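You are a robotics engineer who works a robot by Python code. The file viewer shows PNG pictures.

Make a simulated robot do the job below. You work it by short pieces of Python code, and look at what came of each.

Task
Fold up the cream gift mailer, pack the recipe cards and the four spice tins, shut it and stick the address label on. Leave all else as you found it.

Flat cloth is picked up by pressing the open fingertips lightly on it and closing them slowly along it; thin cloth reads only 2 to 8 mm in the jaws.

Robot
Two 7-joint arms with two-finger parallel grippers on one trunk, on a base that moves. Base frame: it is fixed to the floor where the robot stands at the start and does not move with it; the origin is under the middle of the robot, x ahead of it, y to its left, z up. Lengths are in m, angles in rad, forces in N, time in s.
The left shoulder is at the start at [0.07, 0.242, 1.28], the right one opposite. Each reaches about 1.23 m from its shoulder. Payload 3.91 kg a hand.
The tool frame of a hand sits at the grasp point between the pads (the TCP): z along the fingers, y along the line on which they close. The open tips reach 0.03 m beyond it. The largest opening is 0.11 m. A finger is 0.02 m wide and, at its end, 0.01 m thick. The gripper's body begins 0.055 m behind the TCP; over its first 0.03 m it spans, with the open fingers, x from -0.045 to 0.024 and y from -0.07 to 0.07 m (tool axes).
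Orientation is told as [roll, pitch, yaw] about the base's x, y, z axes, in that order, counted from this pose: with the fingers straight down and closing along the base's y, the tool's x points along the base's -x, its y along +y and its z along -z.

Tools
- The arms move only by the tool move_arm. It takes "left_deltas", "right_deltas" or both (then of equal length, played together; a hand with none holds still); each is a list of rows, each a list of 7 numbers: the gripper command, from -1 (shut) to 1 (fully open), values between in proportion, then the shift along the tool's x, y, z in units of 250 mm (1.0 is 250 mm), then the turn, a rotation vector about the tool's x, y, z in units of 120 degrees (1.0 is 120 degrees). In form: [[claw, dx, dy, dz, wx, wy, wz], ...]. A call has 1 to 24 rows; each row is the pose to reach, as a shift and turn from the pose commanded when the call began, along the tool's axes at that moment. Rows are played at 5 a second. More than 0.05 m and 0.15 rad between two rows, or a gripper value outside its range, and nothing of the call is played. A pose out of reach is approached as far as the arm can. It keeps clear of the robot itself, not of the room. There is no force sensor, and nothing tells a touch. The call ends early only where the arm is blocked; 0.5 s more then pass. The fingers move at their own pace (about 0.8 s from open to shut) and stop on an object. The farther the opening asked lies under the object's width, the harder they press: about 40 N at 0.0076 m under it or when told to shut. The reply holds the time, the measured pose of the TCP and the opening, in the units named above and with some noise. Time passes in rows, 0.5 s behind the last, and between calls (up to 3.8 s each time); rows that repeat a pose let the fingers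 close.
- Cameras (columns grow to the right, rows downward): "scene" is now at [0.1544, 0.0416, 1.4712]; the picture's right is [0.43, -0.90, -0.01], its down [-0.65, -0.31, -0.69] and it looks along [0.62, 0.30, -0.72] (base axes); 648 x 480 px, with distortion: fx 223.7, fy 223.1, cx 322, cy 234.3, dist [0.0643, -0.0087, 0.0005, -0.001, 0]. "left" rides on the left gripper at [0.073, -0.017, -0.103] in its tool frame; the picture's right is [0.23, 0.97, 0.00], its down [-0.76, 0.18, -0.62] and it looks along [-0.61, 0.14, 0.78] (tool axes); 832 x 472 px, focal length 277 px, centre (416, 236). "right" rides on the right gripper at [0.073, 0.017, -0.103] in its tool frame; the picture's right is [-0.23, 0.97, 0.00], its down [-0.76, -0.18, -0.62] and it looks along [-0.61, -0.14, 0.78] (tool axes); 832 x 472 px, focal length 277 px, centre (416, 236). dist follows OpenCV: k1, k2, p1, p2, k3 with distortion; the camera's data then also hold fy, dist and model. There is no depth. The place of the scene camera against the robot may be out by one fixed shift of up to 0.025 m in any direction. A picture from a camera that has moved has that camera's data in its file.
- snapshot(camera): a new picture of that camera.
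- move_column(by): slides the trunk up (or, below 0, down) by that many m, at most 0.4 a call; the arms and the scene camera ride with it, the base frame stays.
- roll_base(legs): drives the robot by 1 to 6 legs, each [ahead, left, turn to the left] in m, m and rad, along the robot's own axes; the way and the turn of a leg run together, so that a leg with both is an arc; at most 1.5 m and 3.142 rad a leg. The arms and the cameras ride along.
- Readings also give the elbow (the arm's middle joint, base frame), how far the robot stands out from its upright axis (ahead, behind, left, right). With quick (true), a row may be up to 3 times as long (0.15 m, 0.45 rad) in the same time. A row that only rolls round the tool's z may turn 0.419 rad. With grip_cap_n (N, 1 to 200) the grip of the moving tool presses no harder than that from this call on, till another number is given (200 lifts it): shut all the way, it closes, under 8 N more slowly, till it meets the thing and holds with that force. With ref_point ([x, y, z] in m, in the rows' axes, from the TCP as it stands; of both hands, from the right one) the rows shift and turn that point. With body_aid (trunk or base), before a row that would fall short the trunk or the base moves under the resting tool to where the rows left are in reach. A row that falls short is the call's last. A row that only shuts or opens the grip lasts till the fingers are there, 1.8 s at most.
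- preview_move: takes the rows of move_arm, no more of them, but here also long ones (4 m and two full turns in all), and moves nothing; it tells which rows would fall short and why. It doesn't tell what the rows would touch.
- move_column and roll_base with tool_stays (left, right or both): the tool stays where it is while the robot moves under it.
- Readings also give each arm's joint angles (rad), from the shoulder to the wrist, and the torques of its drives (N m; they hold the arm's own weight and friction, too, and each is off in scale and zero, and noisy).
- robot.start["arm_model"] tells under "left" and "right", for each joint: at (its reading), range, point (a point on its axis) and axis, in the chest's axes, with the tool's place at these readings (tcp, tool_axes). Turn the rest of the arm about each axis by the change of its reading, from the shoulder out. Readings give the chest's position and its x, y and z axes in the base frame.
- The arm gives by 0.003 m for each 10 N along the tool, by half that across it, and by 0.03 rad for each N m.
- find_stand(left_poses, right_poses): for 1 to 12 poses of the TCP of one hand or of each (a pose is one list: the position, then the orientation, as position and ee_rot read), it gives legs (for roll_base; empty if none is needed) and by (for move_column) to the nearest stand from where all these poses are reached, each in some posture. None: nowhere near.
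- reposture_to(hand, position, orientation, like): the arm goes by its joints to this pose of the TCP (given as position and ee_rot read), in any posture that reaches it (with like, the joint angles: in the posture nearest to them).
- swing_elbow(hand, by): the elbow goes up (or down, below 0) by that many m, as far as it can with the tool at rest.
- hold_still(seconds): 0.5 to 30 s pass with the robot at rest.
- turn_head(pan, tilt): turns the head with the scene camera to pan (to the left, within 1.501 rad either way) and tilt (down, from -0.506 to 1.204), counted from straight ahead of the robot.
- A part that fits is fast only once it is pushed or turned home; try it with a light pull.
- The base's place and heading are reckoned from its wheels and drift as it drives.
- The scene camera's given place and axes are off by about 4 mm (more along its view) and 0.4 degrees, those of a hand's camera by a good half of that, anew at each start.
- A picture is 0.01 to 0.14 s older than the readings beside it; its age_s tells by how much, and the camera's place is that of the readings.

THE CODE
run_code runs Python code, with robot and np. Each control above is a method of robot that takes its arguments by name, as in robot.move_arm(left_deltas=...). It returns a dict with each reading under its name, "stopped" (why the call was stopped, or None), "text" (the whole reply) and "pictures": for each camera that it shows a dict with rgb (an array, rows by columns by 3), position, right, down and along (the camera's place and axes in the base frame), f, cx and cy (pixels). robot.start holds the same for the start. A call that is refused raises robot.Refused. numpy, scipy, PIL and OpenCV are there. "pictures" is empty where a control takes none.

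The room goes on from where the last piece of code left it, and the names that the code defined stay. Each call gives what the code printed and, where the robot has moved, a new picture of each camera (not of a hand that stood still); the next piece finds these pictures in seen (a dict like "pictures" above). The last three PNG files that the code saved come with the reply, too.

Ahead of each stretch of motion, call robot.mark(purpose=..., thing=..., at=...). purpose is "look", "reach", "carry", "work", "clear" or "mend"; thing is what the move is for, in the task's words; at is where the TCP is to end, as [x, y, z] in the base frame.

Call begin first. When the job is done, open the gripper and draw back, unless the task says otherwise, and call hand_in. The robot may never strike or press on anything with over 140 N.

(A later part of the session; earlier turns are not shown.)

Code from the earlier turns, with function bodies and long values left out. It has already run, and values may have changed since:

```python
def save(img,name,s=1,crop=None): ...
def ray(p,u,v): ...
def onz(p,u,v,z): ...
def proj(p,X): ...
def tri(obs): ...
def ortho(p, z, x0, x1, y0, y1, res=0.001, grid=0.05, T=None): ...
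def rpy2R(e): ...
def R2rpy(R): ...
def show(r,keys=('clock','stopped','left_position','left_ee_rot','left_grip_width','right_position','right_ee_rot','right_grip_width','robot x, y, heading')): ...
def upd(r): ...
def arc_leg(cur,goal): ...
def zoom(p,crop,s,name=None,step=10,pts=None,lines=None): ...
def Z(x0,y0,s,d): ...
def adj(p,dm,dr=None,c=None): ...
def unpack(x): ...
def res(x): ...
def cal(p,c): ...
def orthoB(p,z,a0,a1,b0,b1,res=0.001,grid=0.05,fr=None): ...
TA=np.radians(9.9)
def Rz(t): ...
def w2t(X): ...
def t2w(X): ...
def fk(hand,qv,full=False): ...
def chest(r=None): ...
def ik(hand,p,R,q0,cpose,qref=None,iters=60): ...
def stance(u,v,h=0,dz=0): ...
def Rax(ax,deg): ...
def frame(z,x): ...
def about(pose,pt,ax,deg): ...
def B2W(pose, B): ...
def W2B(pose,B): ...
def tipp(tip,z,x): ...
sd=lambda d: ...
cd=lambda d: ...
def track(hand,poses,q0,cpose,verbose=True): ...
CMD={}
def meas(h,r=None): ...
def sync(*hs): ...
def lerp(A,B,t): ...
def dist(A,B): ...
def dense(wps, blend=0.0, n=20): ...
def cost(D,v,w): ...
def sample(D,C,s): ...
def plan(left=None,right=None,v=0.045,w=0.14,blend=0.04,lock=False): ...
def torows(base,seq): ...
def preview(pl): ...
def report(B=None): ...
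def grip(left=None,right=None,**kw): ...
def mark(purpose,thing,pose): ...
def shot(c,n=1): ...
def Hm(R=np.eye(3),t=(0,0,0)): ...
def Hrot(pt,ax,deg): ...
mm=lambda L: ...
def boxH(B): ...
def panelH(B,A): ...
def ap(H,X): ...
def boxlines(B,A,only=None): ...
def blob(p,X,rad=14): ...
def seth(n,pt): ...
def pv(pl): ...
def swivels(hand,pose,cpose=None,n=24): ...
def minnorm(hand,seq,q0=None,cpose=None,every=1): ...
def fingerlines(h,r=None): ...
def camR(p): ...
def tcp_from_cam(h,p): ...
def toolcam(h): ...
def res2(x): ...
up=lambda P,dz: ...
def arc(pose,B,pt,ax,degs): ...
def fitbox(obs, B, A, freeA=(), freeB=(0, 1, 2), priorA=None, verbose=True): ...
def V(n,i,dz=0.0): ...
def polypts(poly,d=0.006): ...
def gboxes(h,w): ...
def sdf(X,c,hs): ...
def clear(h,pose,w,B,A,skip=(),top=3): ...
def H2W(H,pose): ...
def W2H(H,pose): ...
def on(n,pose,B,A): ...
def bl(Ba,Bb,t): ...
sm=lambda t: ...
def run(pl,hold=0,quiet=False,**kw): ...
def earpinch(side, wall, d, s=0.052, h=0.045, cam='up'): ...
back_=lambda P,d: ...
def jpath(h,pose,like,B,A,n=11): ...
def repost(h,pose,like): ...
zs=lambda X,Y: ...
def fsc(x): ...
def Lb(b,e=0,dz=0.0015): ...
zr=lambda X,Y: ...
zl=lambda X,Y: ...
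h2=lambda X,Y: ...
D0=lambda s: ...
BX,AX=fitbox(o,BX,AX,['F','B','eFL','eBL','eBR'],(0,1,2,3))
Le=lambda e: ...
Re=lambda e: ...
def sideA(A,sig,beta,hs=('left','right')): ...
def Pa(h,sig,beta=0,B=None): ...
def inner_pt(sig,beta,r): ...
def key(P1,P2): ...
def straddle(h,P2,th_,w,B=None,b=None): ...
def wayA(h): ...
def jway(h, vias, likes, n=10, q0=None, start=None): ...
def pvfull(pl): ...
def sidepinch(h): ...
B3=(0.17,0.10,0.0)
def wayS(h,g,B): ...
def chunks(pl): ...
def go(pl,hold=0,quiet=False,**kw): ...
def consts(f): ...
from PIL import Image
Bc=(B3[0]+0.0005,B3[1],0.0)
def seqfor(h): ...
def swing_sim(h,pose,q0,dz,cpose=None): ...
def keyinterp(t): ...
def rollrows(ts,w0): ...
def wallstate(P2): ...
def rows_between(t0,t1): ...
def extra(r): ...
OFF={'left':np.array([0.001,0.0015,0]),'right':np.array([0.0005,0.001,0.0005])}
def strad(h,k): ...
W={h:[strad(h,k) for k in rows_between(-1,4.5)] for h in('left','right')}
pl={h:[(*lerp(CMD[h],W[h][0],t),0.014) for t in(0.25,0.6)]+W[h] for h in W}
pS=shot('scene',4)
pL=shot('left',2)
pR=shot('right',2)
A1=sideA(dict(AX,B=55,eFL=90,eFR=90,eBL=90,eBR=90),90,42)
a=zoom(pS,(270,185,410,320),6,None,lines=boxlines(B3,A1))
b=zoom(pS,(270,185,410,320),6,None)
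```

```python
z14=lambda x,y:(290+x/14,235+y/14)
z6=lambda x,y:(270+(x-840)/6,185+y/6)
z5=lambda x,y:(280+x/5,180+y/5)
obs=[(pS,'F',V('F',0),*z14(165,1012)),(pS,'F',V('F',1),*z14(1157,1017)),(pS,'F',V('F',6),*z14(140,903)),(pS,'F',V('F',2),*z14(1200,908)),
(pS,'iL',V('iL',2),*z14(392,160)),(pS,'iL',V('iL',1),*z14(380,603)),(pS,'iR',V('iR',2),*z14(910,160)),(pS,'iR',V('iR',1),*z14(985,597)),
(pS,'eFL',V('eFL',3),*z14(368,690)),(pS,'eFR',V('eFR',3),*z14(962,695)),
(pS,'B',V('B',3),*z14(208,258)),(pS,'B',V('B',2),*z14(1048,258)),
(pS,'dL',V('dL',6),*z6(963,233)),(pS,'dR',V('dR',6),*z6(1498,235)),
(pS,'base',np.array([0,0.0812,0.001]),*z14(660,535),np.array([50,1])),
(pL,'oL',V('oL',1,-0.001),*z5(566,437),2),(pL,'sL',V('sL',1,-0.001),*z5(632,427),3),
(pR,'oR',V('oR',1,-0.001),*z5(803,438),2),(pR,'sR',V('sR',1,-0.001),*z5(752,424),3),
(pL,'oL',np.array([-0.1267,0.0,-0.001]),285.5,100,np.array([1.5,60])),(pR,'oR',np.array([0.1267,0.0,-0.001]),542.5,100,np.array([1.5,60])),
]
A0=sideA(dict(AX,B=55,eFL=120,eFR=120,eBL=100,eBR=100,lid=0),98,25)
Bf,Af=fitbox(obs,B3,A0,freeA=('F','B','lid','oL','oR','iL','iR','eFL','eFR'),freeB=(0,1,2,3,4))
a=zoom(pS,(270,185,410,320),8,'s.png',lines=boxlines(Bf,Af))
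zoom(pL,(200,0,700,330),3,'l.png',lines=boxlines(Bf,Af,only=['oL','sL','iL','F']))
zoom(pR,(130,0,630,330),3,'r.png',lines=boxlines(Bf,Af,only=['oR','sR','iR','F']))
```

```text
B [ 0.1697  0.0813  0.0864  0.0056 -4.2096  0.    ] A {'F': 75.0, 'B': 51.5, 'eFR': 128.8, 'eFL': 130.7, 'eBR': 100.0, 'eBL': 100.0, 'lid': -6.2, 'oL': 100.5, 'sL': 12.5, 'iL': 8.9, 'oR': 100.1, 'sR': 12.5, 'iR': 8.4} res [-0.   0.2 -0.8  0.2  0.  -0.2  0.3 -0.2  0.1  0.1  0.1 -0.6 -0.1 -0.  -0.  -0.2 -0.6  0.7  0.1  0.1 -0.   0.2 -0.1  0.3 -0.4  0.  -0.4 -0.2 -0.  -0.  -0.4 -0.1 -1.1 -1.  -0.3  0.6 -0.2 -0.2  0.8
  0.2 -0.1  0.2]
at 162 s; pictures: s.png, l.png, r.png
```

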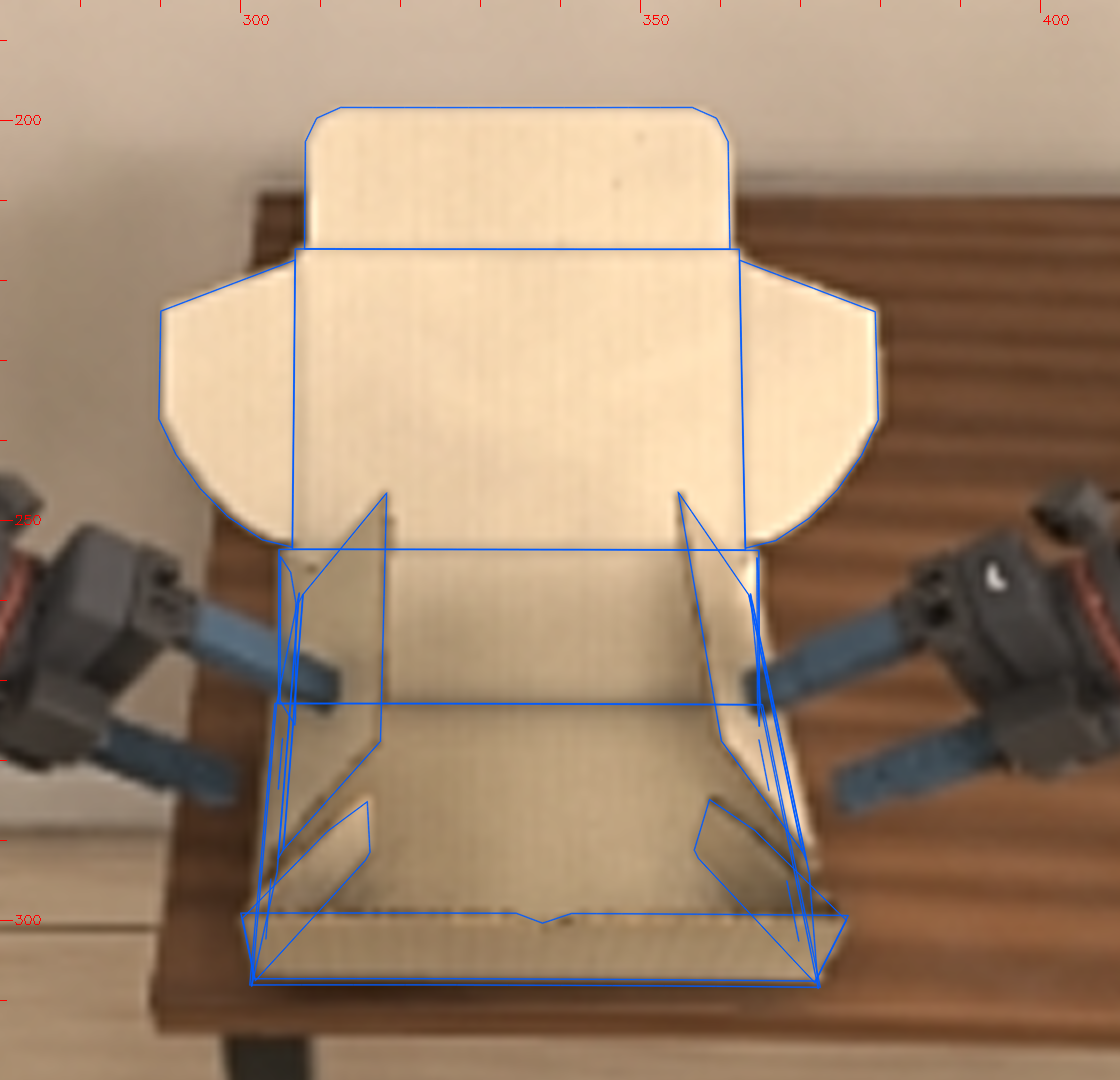

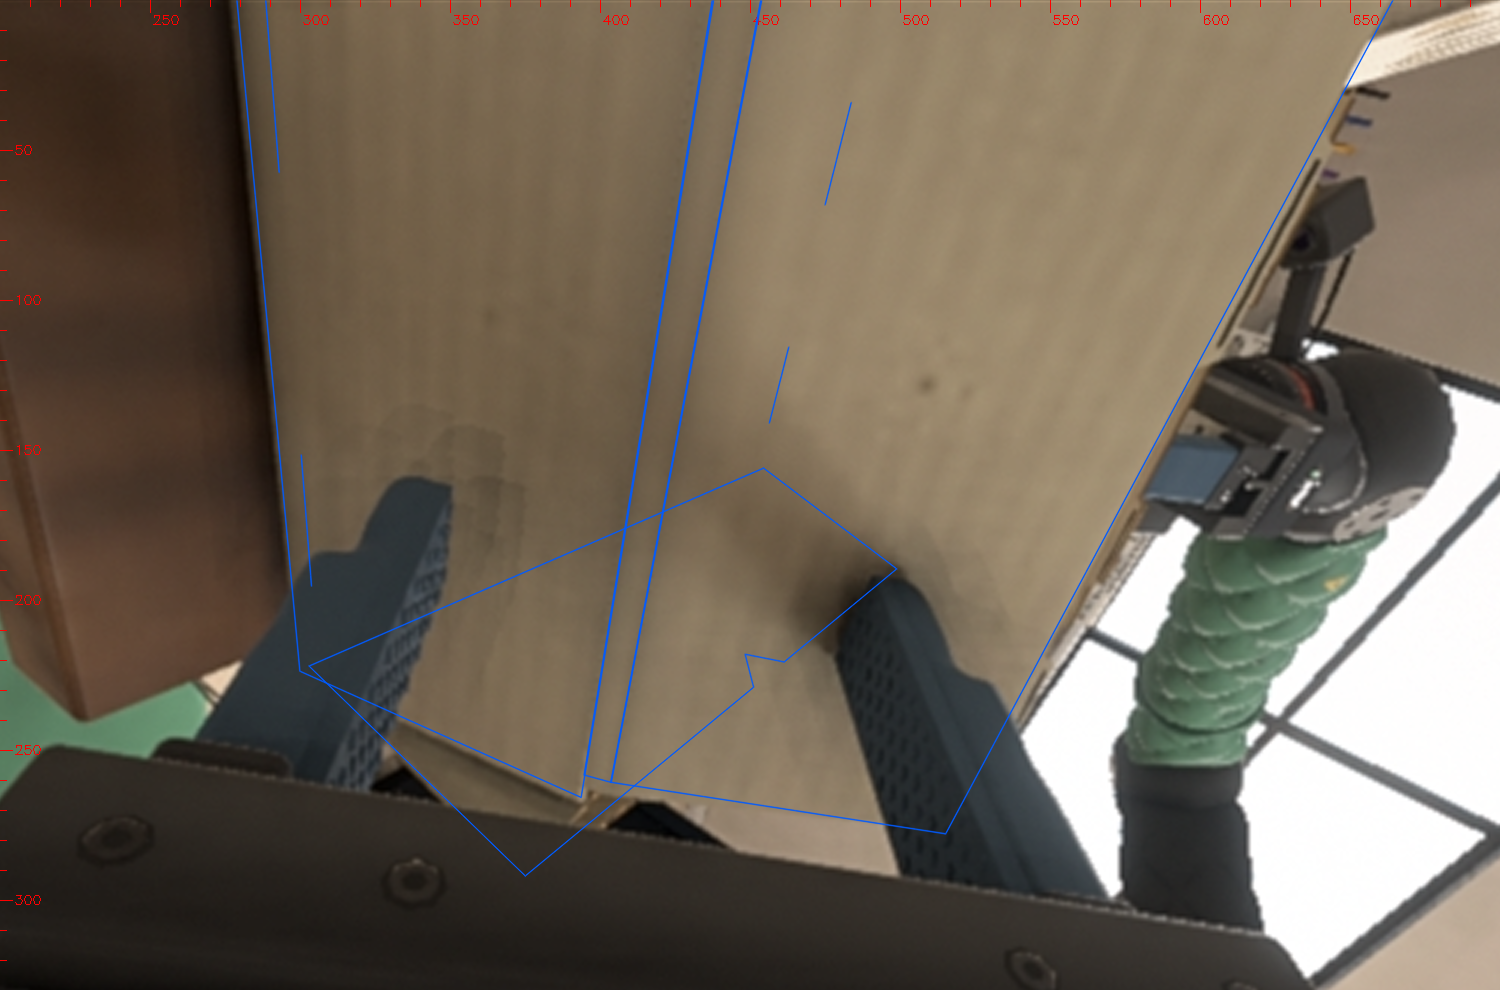

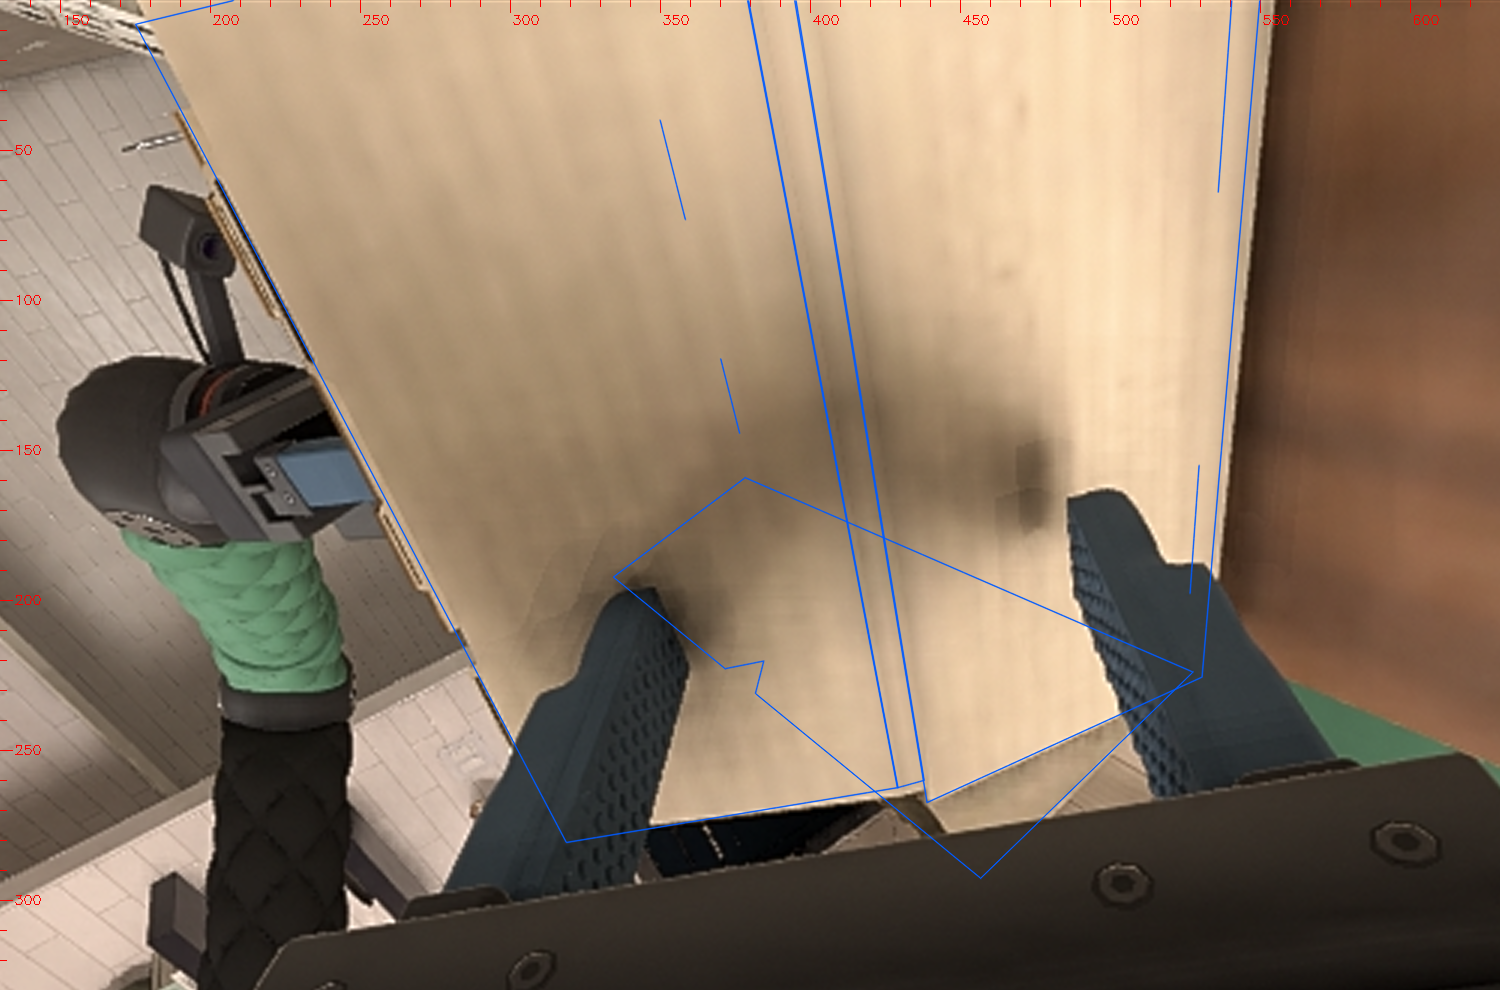

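```python
K2=[((-0.0335,0.1225),35.7,0.071),((-0.032,0.116),36,0.066),((-0.0315,0.111),37,0.0615),((-0.032,0.106),39,0.0572),((-0.0345,0.100),43.5,0.0532)]
for k in K2:
    e=np.array([-sd(k[1]),cd(k[1])]); print(np.round(np.array(k[0])-e*k[2],4))
pl={h:[strad(h,k) for k in K2] for h in('left','right')}
mark('work','inner side walls of the gift mailer',pl['right'][-1])
r=go(pl)
pS=shot('scene',4); pL=shot('left',2); pR=shot('right',2)
zoom(pS,(285,235,390,315),12,'s.png',step=5)
```

```text
[0.0079 0.0648]
[0.0068 0.0626]
[0.0055 0.0619]
[0.004  0.0615]
[0.0021 0.0614]
left tcp(table) [0.0388 0.0707 0.9051] err mm [-0.4 -0.8  2.7] deg [ 0.1 -0.4 -0.2] grip 0.0535 q [ 0.94  0.85 -1.41  1.92 -1.52  0.73  0.78] tau [35.06, 14.69, 18.91, 11.38, 0.27, 0.34, -0.3] elbow [-0.51 -0.2   1.14]
right tcp(table) [0.3033 0.0681 0.9049] err mm [ 0.  -2.9  2. ] deg [0.2 0.6 0. ] grip 0.0541 q [ 0.76  1.01 -1.19  1.91 -1.38  0.84  0.54] tau [29.66, 19.62, 14.65, 5.41, -0.13, 0.0, -0.3] elbow [ 0.79 -0.28  1.14]
clock 163.5 chest z 1.3606
at 163 s; pictures: scene, right, left, s.png
```

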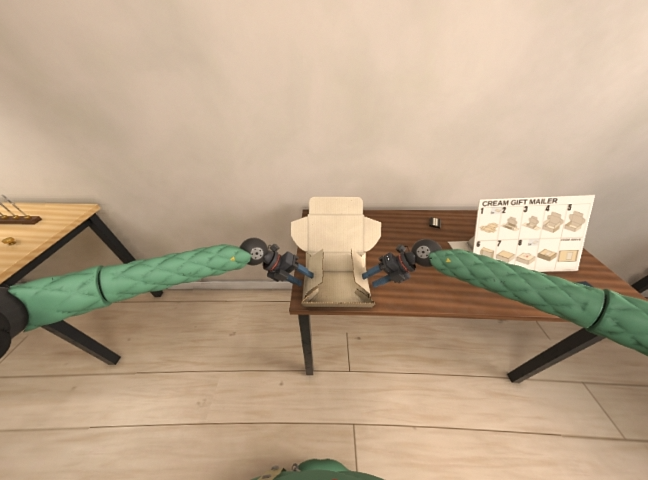

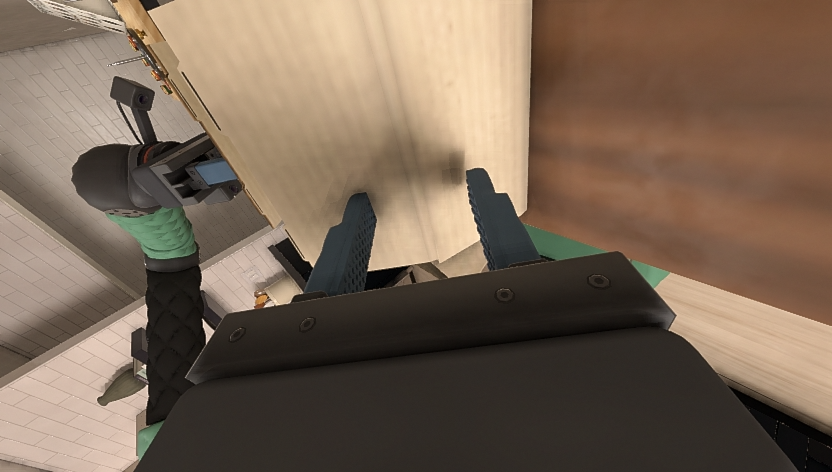

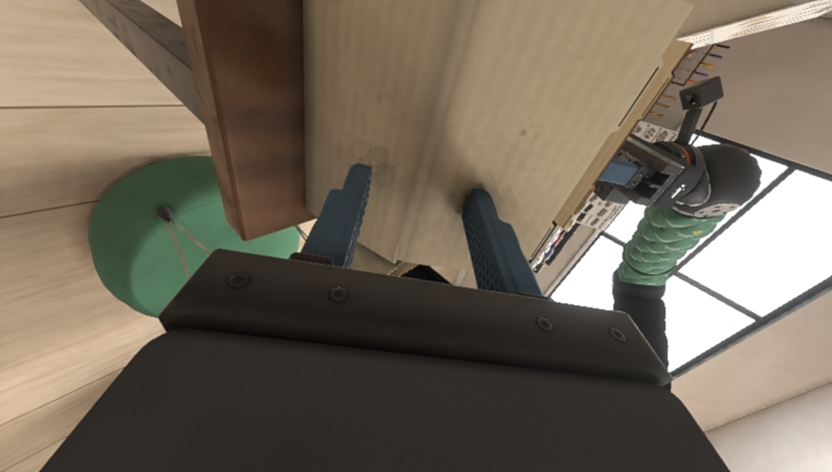

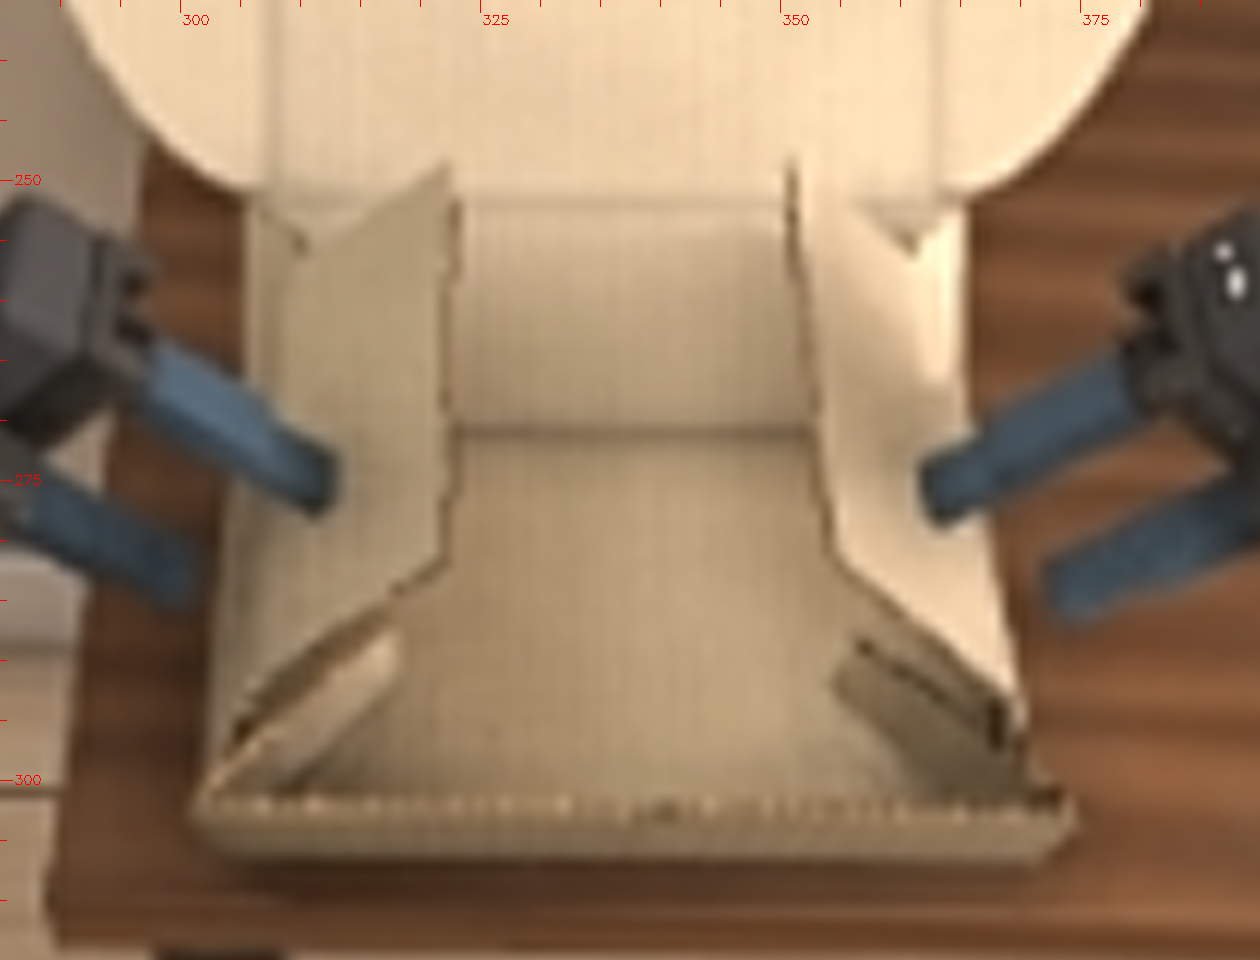

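```python
zoom(pL,(280,0,720,300),3.5,'l.png')
zoom(pR,(110,0,550,300),3.5,'r.png')
z12=lambda x,y:(285+x/12,235+y/12)
obs=[(pS,'F',V('F',0),*z12(222,860)),(pS,'F',V('F',1),*z12(1038,862)),(pS,'F',V('F',6),*z12(190,806)),(pS,'F',V('F',2),*z12(1078,810)),
(pS,'iL',V('iL',2),*z12(448,162)),(pS,'iL',V('iL',1),*z12(445,563)),(pS,'iR',V('iR',2),*z12(792,158)),(pS,'iR',V('iR',1),*z12(835,557)),
(pS,'eFL',V('eFL',3),*z12(392,632)),(pS,'eFR',V('eFR',3),*z12(858,642)),
(pS,'B',V('B',3),*z12(246,200)),(pS,'B',V('B',2),*z12(970,200)),
(pS,'base',np.array([0,0.0812,0.001]),*z12(630,435),np.array([50,1])),
(pL,'oL',V('oL',1,-0.001),396,263,2),(pR,'oR',V('oR',1,-0.001),438.5,262.5,2),
(pL,'iL',V('iL',2,-0.001),691,3,3),(pR,'iR',V('iR',2,-0.001),153,10,3),
(pL,'oL',np.array([-0.1267,0.0,-0.001]),303.5,100,np.array([1.5,60])),(pR,'oR',np.array([0.1267,0.0,-0.001]),530,100,np.array([1.5,60])),
]
A0=sideA(dict(Af,lid=-6),102,40)
Bf,Af=fitbox(obs,B3,A0,freeA=('F','B','oL','oR','iL','iR','eFL','eFR'),freeB=(0,1,2,3,4))
a=zoom(pS,(270,185,410,320),8,'s.png',lines=boxlines(Bf,Af))
zoom(pL,(280,0,720,300),3.5,'l.png',lines=boxlines(Bf,Af,only=['oL','sL','iL']))
zoom(pR,(110,0,550,300),3.5,'r.png',lines=boxlines(Bf,Af,only=['oR','sR','iR']))
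```

```text
B [ 0.1713  0.0919  0.0655 -0.0018 -0.5473  0.    ] A {'F': 70.2, 'B': 51.4, 'eFR': 138.8, 'eFL': 136.1, 'eBR': 100.0, 'eBL': 100.0, 'lid': -6.0, 'oL': 102.6, 'sL': 20.0, 'iL': 9.7, 'oR': 103.7, 'sR': 20.0, 'iR': 9.3} res [-0.9  0.  -0.2  0.2 -0.  -0.1  1.  -0.1  0.3  0.   0.5 -0.5 -1.2  0.6 -0.5  0.3  0.  -0.   0.1  0.1 -0.1  0.5 -0.9  0.6 -0.   0.2 -0.8 -0.4  0.2  0.8  0.2  0.  -0.8  0.   0.  -0.1  0.4 -0. ]
at 163 s; pictures: s.png, l.png, r.png
```

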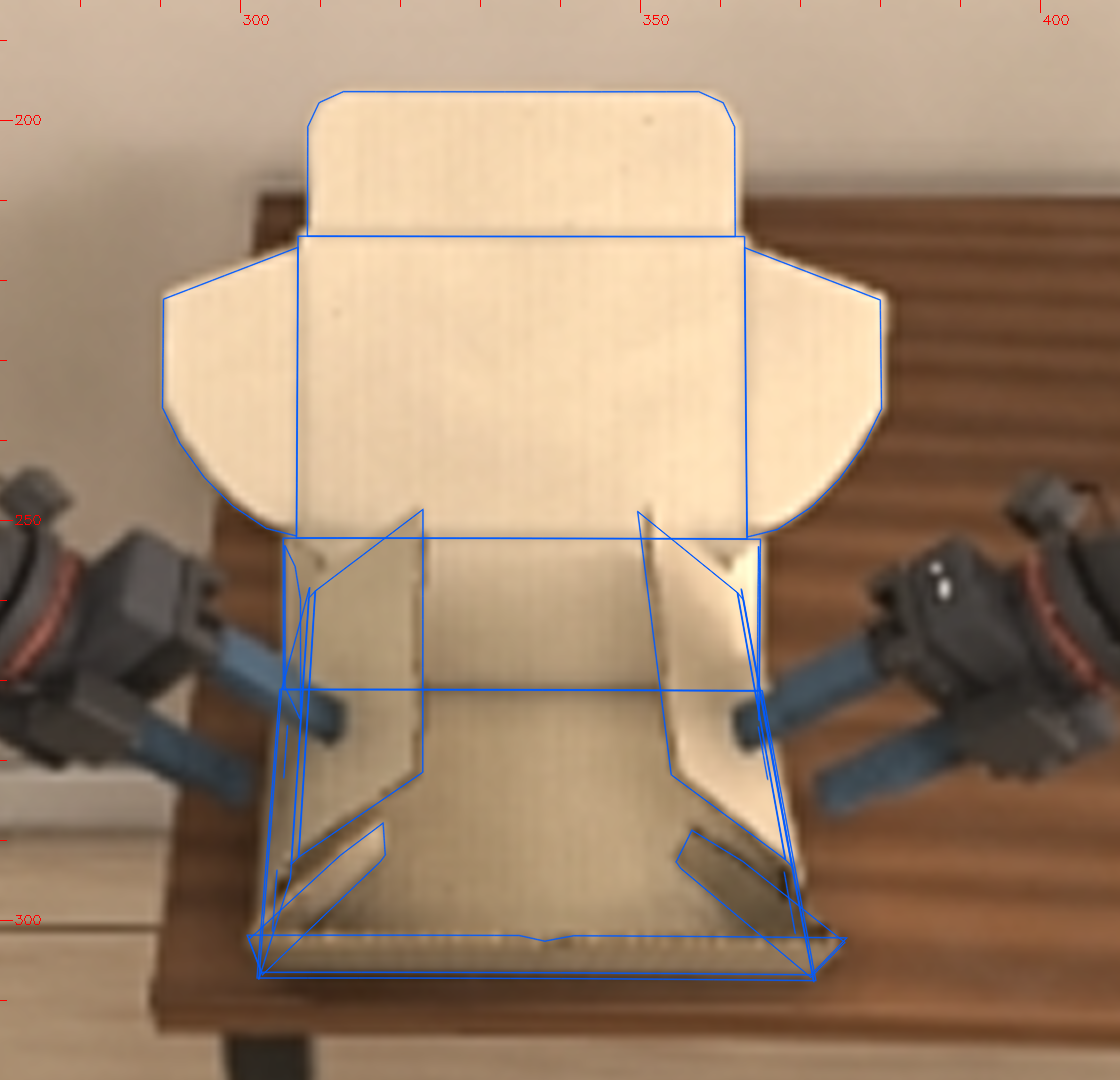

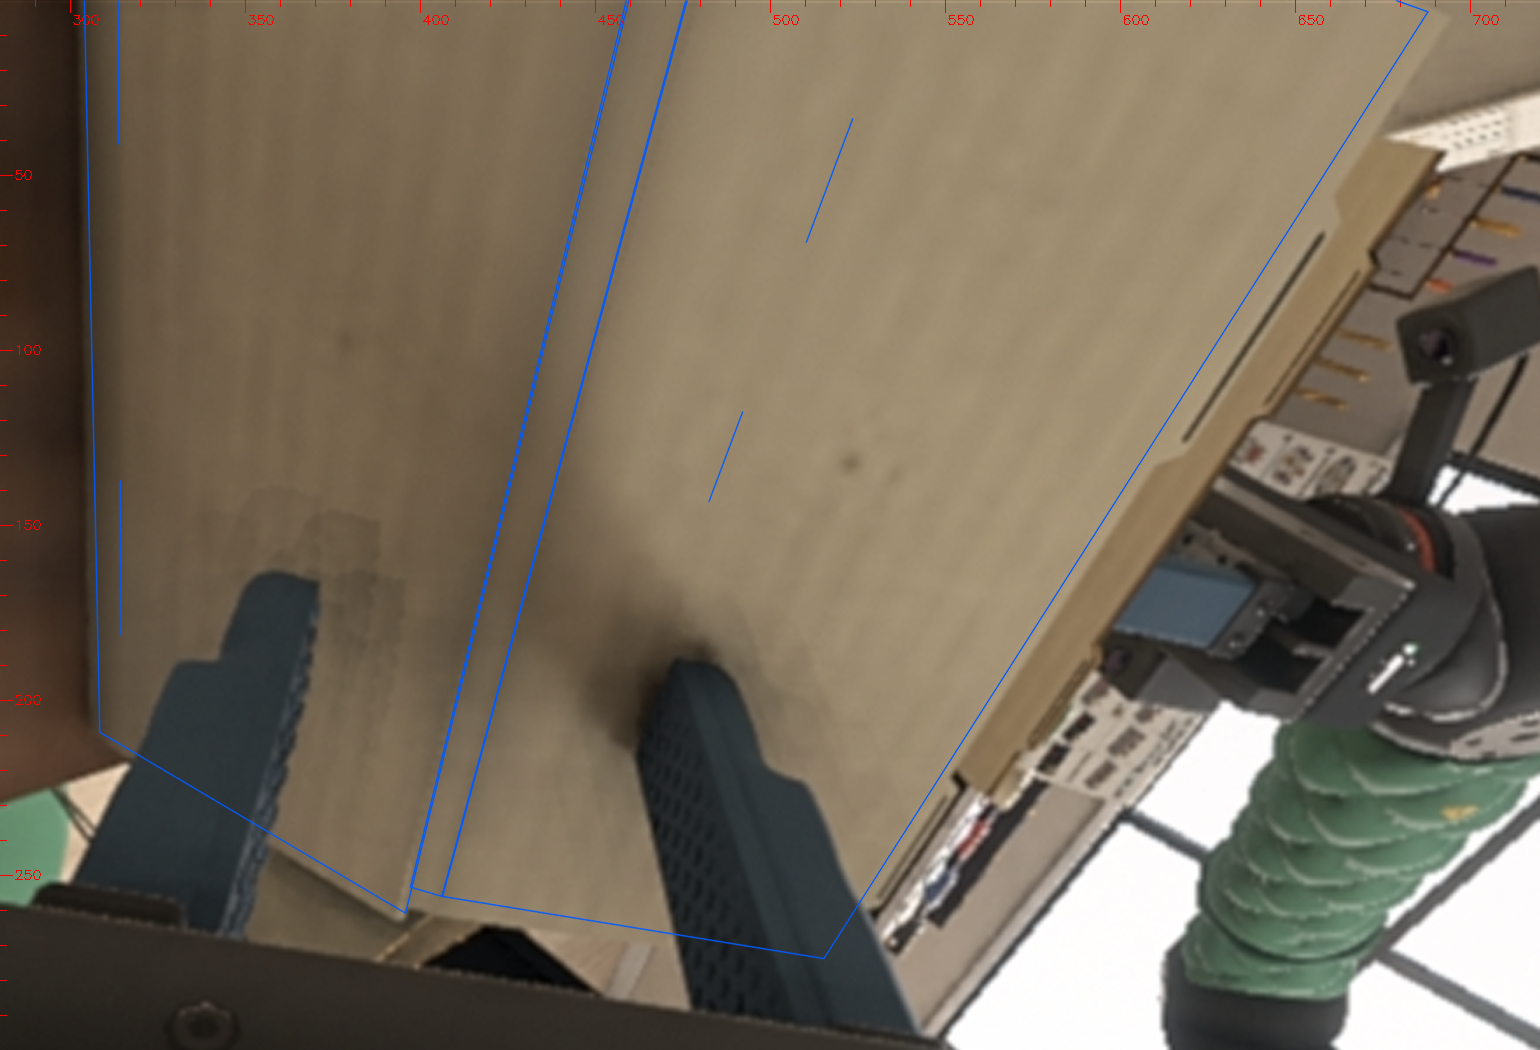

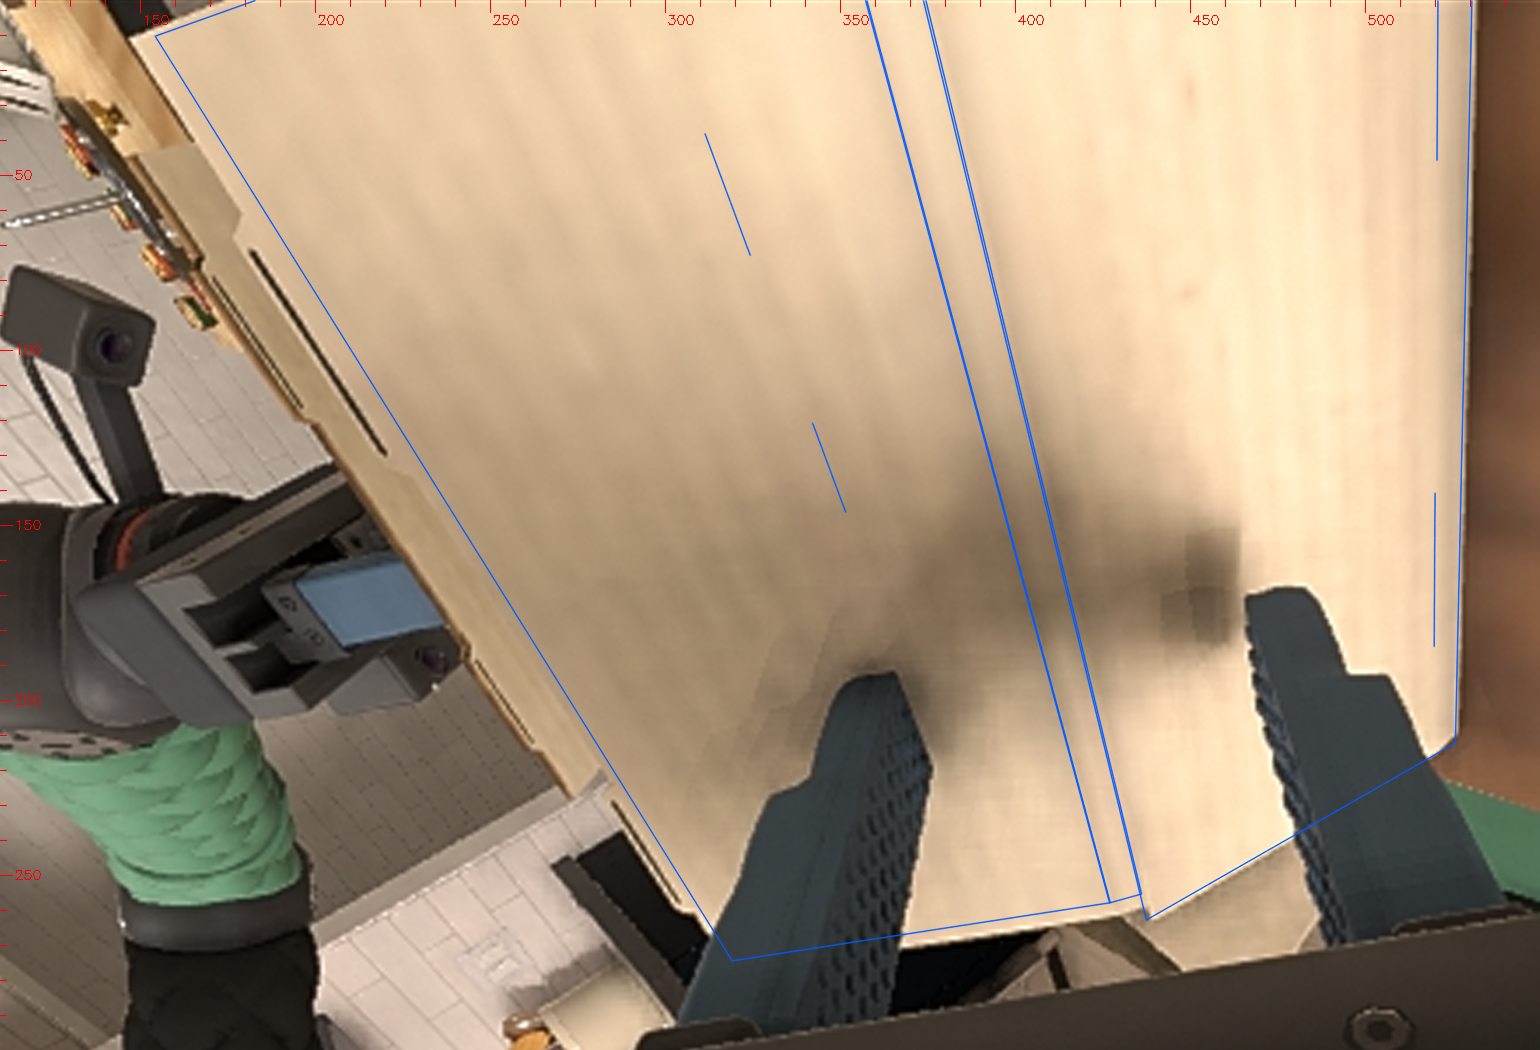

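```python
def k_from(P1,th_,w): return (tuple(np.array(P1)+w*np.array([-sd(th_),cd(th_)])),th_,w)
def k_beta(be,r,P1):
    P2=inner_pt(90,be,r); k=key(P1,P2); return (tuple(k[0]),float(k[1]),float(k[2]))
def quant(K,w0,thr=0.0035):
    out=[];w=w0
    for P2,th_,wk in K:
        e=np.array([-sd(th_),cd(th_)]); P1=np.array(P2)-e*wk
        if abs(wk-w)>=thr: w=wk; out.append((P2,th_,w))
        else:
            # same opening: keep the upper tip on its path and slide the lower one along the wall
            dx=P1[0]-P2[0]; th2=np.degrees(np.arcsin(np.clip(dx/w,-1,1))) if th_<72 else th_
            out.append((P2,float(th2),w))
    return out
K3=[k_from((0.0018,0.061),39,0.0532),k_from((0.0015,0.0605),32,0.0532),k_from((0.0012,0.060),25,0.0532),k_from((0.001,0.0595),18,0.0532),
    k_from((0.001,0.059),12,0.060),k_from((0.001,0.058),8.5,0.070),k_from((0.001,0.0575),7,0.080),k_from((0.001,0.057),6.5,0.090),k_from((0.001,0.057),6.5,0.0995)]
K4=quant([k_beta(b,r,(0.0015,0.057)) for b,r in[(13,0.068),(21,0.0673),(29,0.0665),(37,0.0656),(45,0.0646),(53,0.0635),(61,0.0624),(68,0.0614)]],0.0995)
Bq=(0.1705,0.0919,0)
for k in K3+K4:
    e=np.array([-sd(k[1]),cd(k[1])]); ps=strad('right',k)
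    print(np.round(k[0],4),np.round(np.array(k[0])-e*k[2],4),round(k[1],1),round(k[2],4),[c for c in clear('right',ps[:2],k[2],Bq,sideA(dict(Af,eFL=90,eFR=90),90,10),top=12) if c[1] in('table','lid','dR','B')])
for h in('left','right'): minnorm(h,[strad(h,k) for k in K3+K4],every=3)
```

```text
[-0.0317  0.1023] [0.0018 0.061 ] 39 0.0532 [(55, 'table', 'tip+'), (100, 'dR', 'cam'), (107, 'B', 'tip+'), (132, 'lid', 'cam')]
[-0.0267  0.1056] [0.0015 0.0605] 32 0.0532 [(54, 'table', 'tip+'), (100, 'dR', 'cam'), (106, 'B', 'tip+'), (134, 'lid', 'cam')]
[-0.0213  0.1082] [0.0012 0.06  ] 25 0.0532 [(52, 'table', 'tip+'), (100, 'dR', 'cam'), (105, 'B', 'tip+'), (136, 'lid', 'cam')]
[-0.0154  0.1101] [0.001  0.0595] 18 0.0532 [(51, 'table', 'fin+'), (101, 'dR', 'cam'), (105, 'B', 'tip+'), (136, 'lid', 'cam')]
[-0.0115  0.1177] [0.001 0.059] 12 0.06 [(47, 'table', 'body'), (102, 'dR', 'cam'), (104, 'B', 'tip+'), (137, 'lid', 'cam')]
[-0.0093  0.1272] [0.001 0.058] 8.5 0.07 [(45, 'table', 'fin+'), (103, 'dR', 'cam'), (104, 'B', 'tip+'), (137, 'lid', 'cam')]
[-0.0087  0.1369] [0.001  0.0575] 7 0.08 [(44, 'table', 'fin+'), (104, 'B', 'tip+'), (104, 'dR', 'cam'), (137, 'lid', 'cam')]
[-0.0092  0.1464] [0.001 0.057] 6.5 0.09 [(43, 'table', 'fin+'), (103, 'B', 'tip+'), (104, 'dR', 'cam'), (137, 'lid', 'cam')]
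[-0.0103  0.1559] [0.001 0.057] 6.5 0.0995 [(43, 'table', 'fin+'), (103, 'B', 'tip+'), (104, 'dR', 'cam'), (137, 'lid', 'cam')]
[-0.0148  0.1551] [0.0015 0.0569] 9.4 0.0995 [(44, 'table', 'fin+'), (103, 'B', 'tip+'), (103, 'dR', 'cam'), (137, 'lid', 'cam')]
[-0.0241  0.1518] [0.0015 0.0556] 14.9 0.0995 [(45, 'table', 'fin+'), (101, 'dR', 'cam'), (103, 'B', 'tip+'), (136, 'lid', 'cam')]
[-0.0327  0.1472] [0.0015 0.0538] 20.1 0.0995 [(46, 'table', 'tip+'), (100, 'dR', 'cam'), (102, 'B', 'tip+'), (135, 'lid', 'cam')]
[-0.0405  0.1414] [0.0015 0.057 ] 26.4 0.0943 [(50, 'table', 'tip+'), (99, 'dR', 'cam'), (104, 'B', 'tip+'), (134, 'lid', 'cam')]
[-0.0472  0.1347] [0.0015 0.054 ] 31.1 0.0943 [(47, 'table', 'tip+'), (98, 'dR', 'cam'), (103, 'B', 'tip+'), (131, 'lid', 'cam')]
[-0.0528  0.1272] [0.0015 0.057 ] 37.7 0.0887 [(51, 'table', 'tip+'), (98, 'dR', 'cam'), (105, 'B', 'tip+'), (130, 'lid', 'cam')]
[-0.0572  0.1191] [0.0015 0.0526] 41.4 0.0887 [(47, 'table', 'tip+'), (97, 'dR', 'cam'), (103, 'B', 'tip+'), (126, 'lid', 'cam')]
[-0.06    0.1117] [0.0015 0.057 ] 48.4 0.0823 [(52, 'table', 'tip+'), (99, 'dR', 'cam'), (105, 'B', 'tip+'), (126, 'lid', 'cam')]
0 [ 0.89  0.84 -1.38  1.87 -1.42  0.7   0.66] 0.000 [-0.51 -0.21  1.13]
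3 [ 0.63  0.82 -1.12  1.77 -0.94  0.71  0.12] 0.000 [-0.51 -0.27  1.06]
6 [ 0.51  0.78 -0.98  1.73 -0.75  0.79 -0.07] 0.000 [-0.49 -0.3   1.02]
9 [ 0.54  0.8  -1.01  1.76 -0.79  0.76 -0.02] 0.000 [-0.5  -0.29  1.03]
12 [ 0.78  0.85 -1.27  1.84 -1.13  0.66  0.36] 0.000 [-0.51 -0.24  1.1 ]
15 [ 0.97  0.83 -1.46  1.88 -1.46  0.69  0.75] 0.000 [-0.51 -0.19  1.14]
16 [ 1.03  0.8  -1.51  1.9  -1.6   0.76  0.9 ] 0.000 [-0.5  -0.17  1.16]
0 [ 0.73  0.99 -1.16  1.86 -1.28  0.83  0.43] 0.000 [ 0.79 -0.29  1.13]
3 [ 0.51  0.95 -0.96  1.74 -0.83  0.87 -0.01] 0.000 [ 0.78 -0.33  1.08]
6 [ 0.42  0.91 -0.86  1.69 -0.65  0.96 -0.17] 0.000 [ 0.76 -0.34  1.05]
9 [ 0.45  0.93 -0.88  1.72 -0.68  0.93 -0.12] 0.000 [ 0.77 -0.34  1.06]
12 [ 0.63  0.99 -1.06  1.82 -1.    0.82  0.18] 0.000 [ 0.79 -0.31  1.11]
15 [ 0.79  0.99 -1.22  1.88 -1.33  0.82  0.51] 0.000 [ 0.78 -0.27  1.14]
16 [ 0.85  0.98 -1.28  1.9  -1.48  0.87  0.66] 0.000 [ 0.78 -0.26  1.15]
at 163 s; pictures: none, as the robot has not moved
```

```python
pl={h:[strad(h,k) for k in K3] for h in('left','right')}
mark('mend','inner side walls of the gift mailer',pl['right'][-1])
go(pl,quiet=True)
pl={h:[strad(h,k) for k in K4[:6]] for h in('left','right')}
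mark('work','inner side walls of the gift mailer',pl['right'][-1])
r=go(pl)
pS=shot('scene',4); pL=shot('left',2); pR=shot('right',2)
A1=sideA(dict(Af,F=75,eFL=90,eFR=90,eBL=90,eBR=90),90,53)
a=zoom(pS,(285,230,390,315),8,None,step=5,lines=boxlines(Bq,A1)); b=zoom(pS,(285,230,390,315),8,None,step=5)
Image.fromarray(np.hstack([a,b])).save('s.png')
```

```text
left tcp(table) [0.0442 0.0718 0.9133] err mm [-2.6  0.3  1.9] deg [ 0.1 -0.1  0. ] grip 0.0888 q [ 0.94  0.86 -1.42  1.91 -1.4   0.66  0.68] tau [35.7, 14.25, 21.41, 13.05, 0.88, 0.17, -0.33] elbow [-0.52 -0.21  1.14]
right tcp(table) [0.2958 0.0688 0.911 ] err mm [ 0.  -2.2 -0.9] deg [-0.2  0.2  0.1] grip 0.0885 q [ 0.75  1.01 -1.19  1.9  -1.26  0.8   0.45] tau [31.58, 19.07, 15.75, 8.16, 0.71, -0.6, -0.39] elbow [ 0.8  -0.28  1.14]
clock 167.5 chest z 1.3588
at 167 s; pictures: scene, right, left, s.png
```

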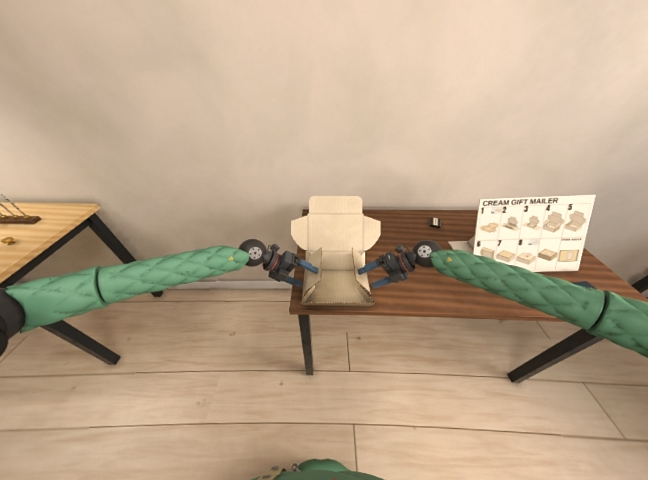

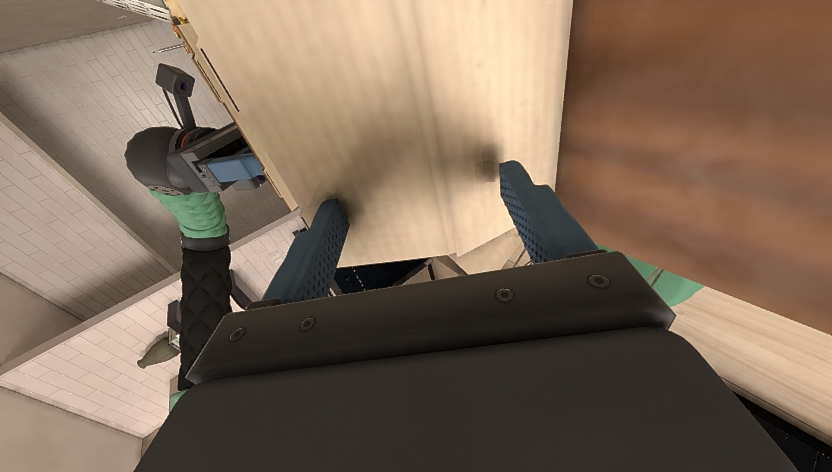

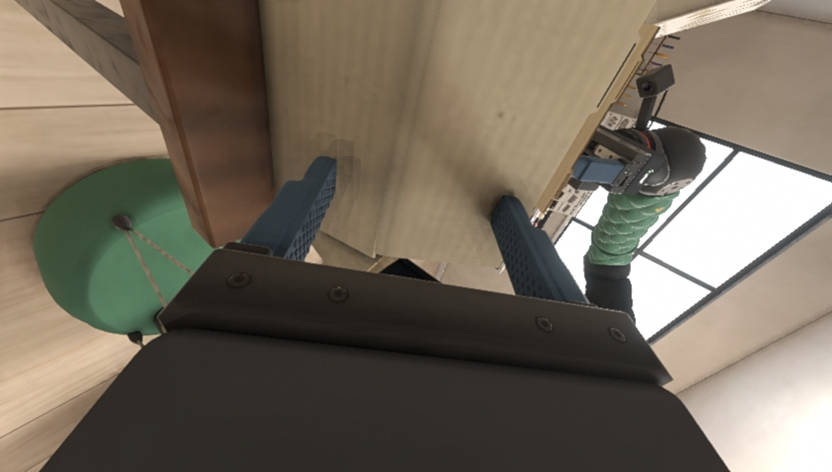

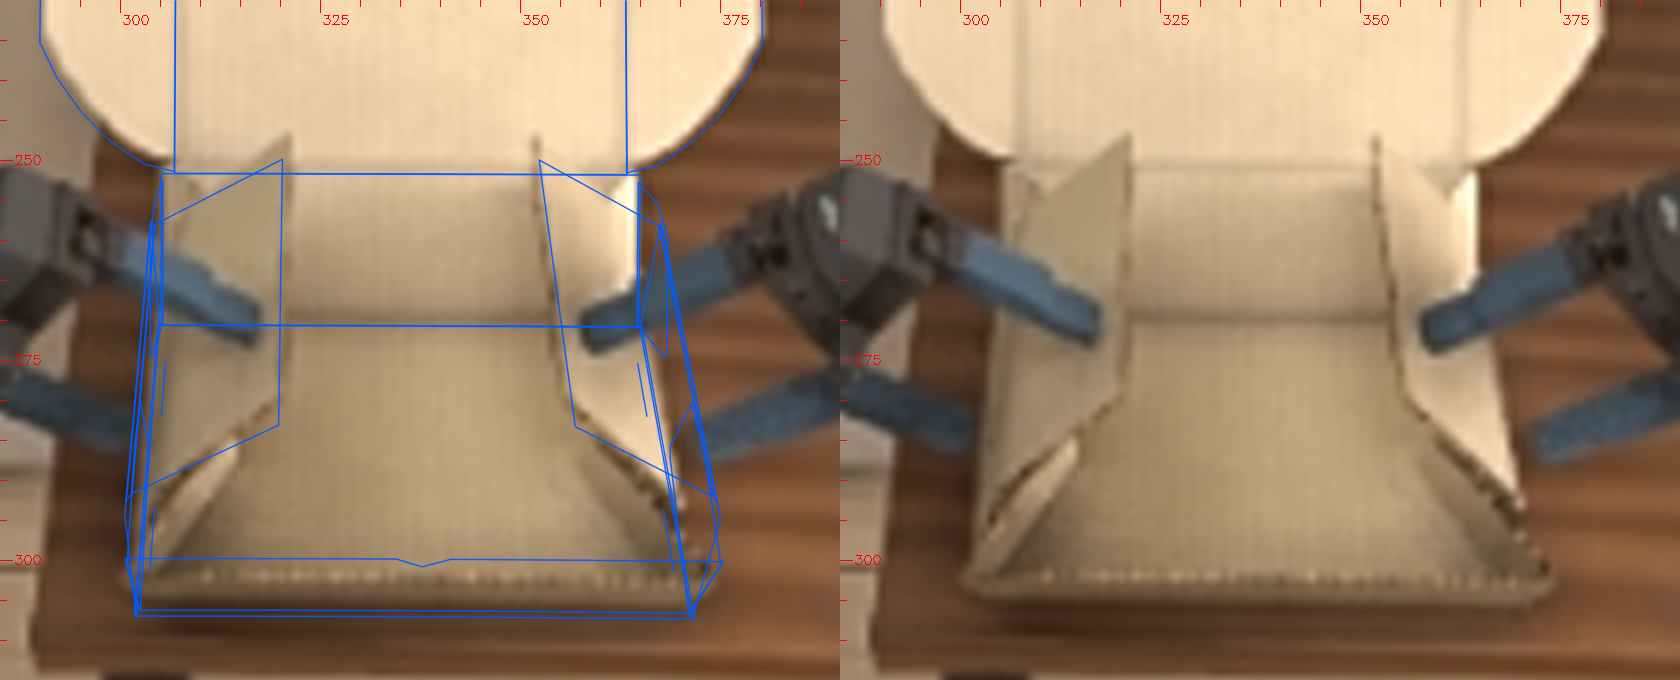

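```python
zoom(pS,(285,235,390,315),12,'s.png',step=5)
zoom(pL,(250,0,690,300),3.5,'l.png')
zoom(pR,(140,0,580,300),3.5,'r.png')
```

```text
at 167 s; pictures: s.png, l.png, r.png
```

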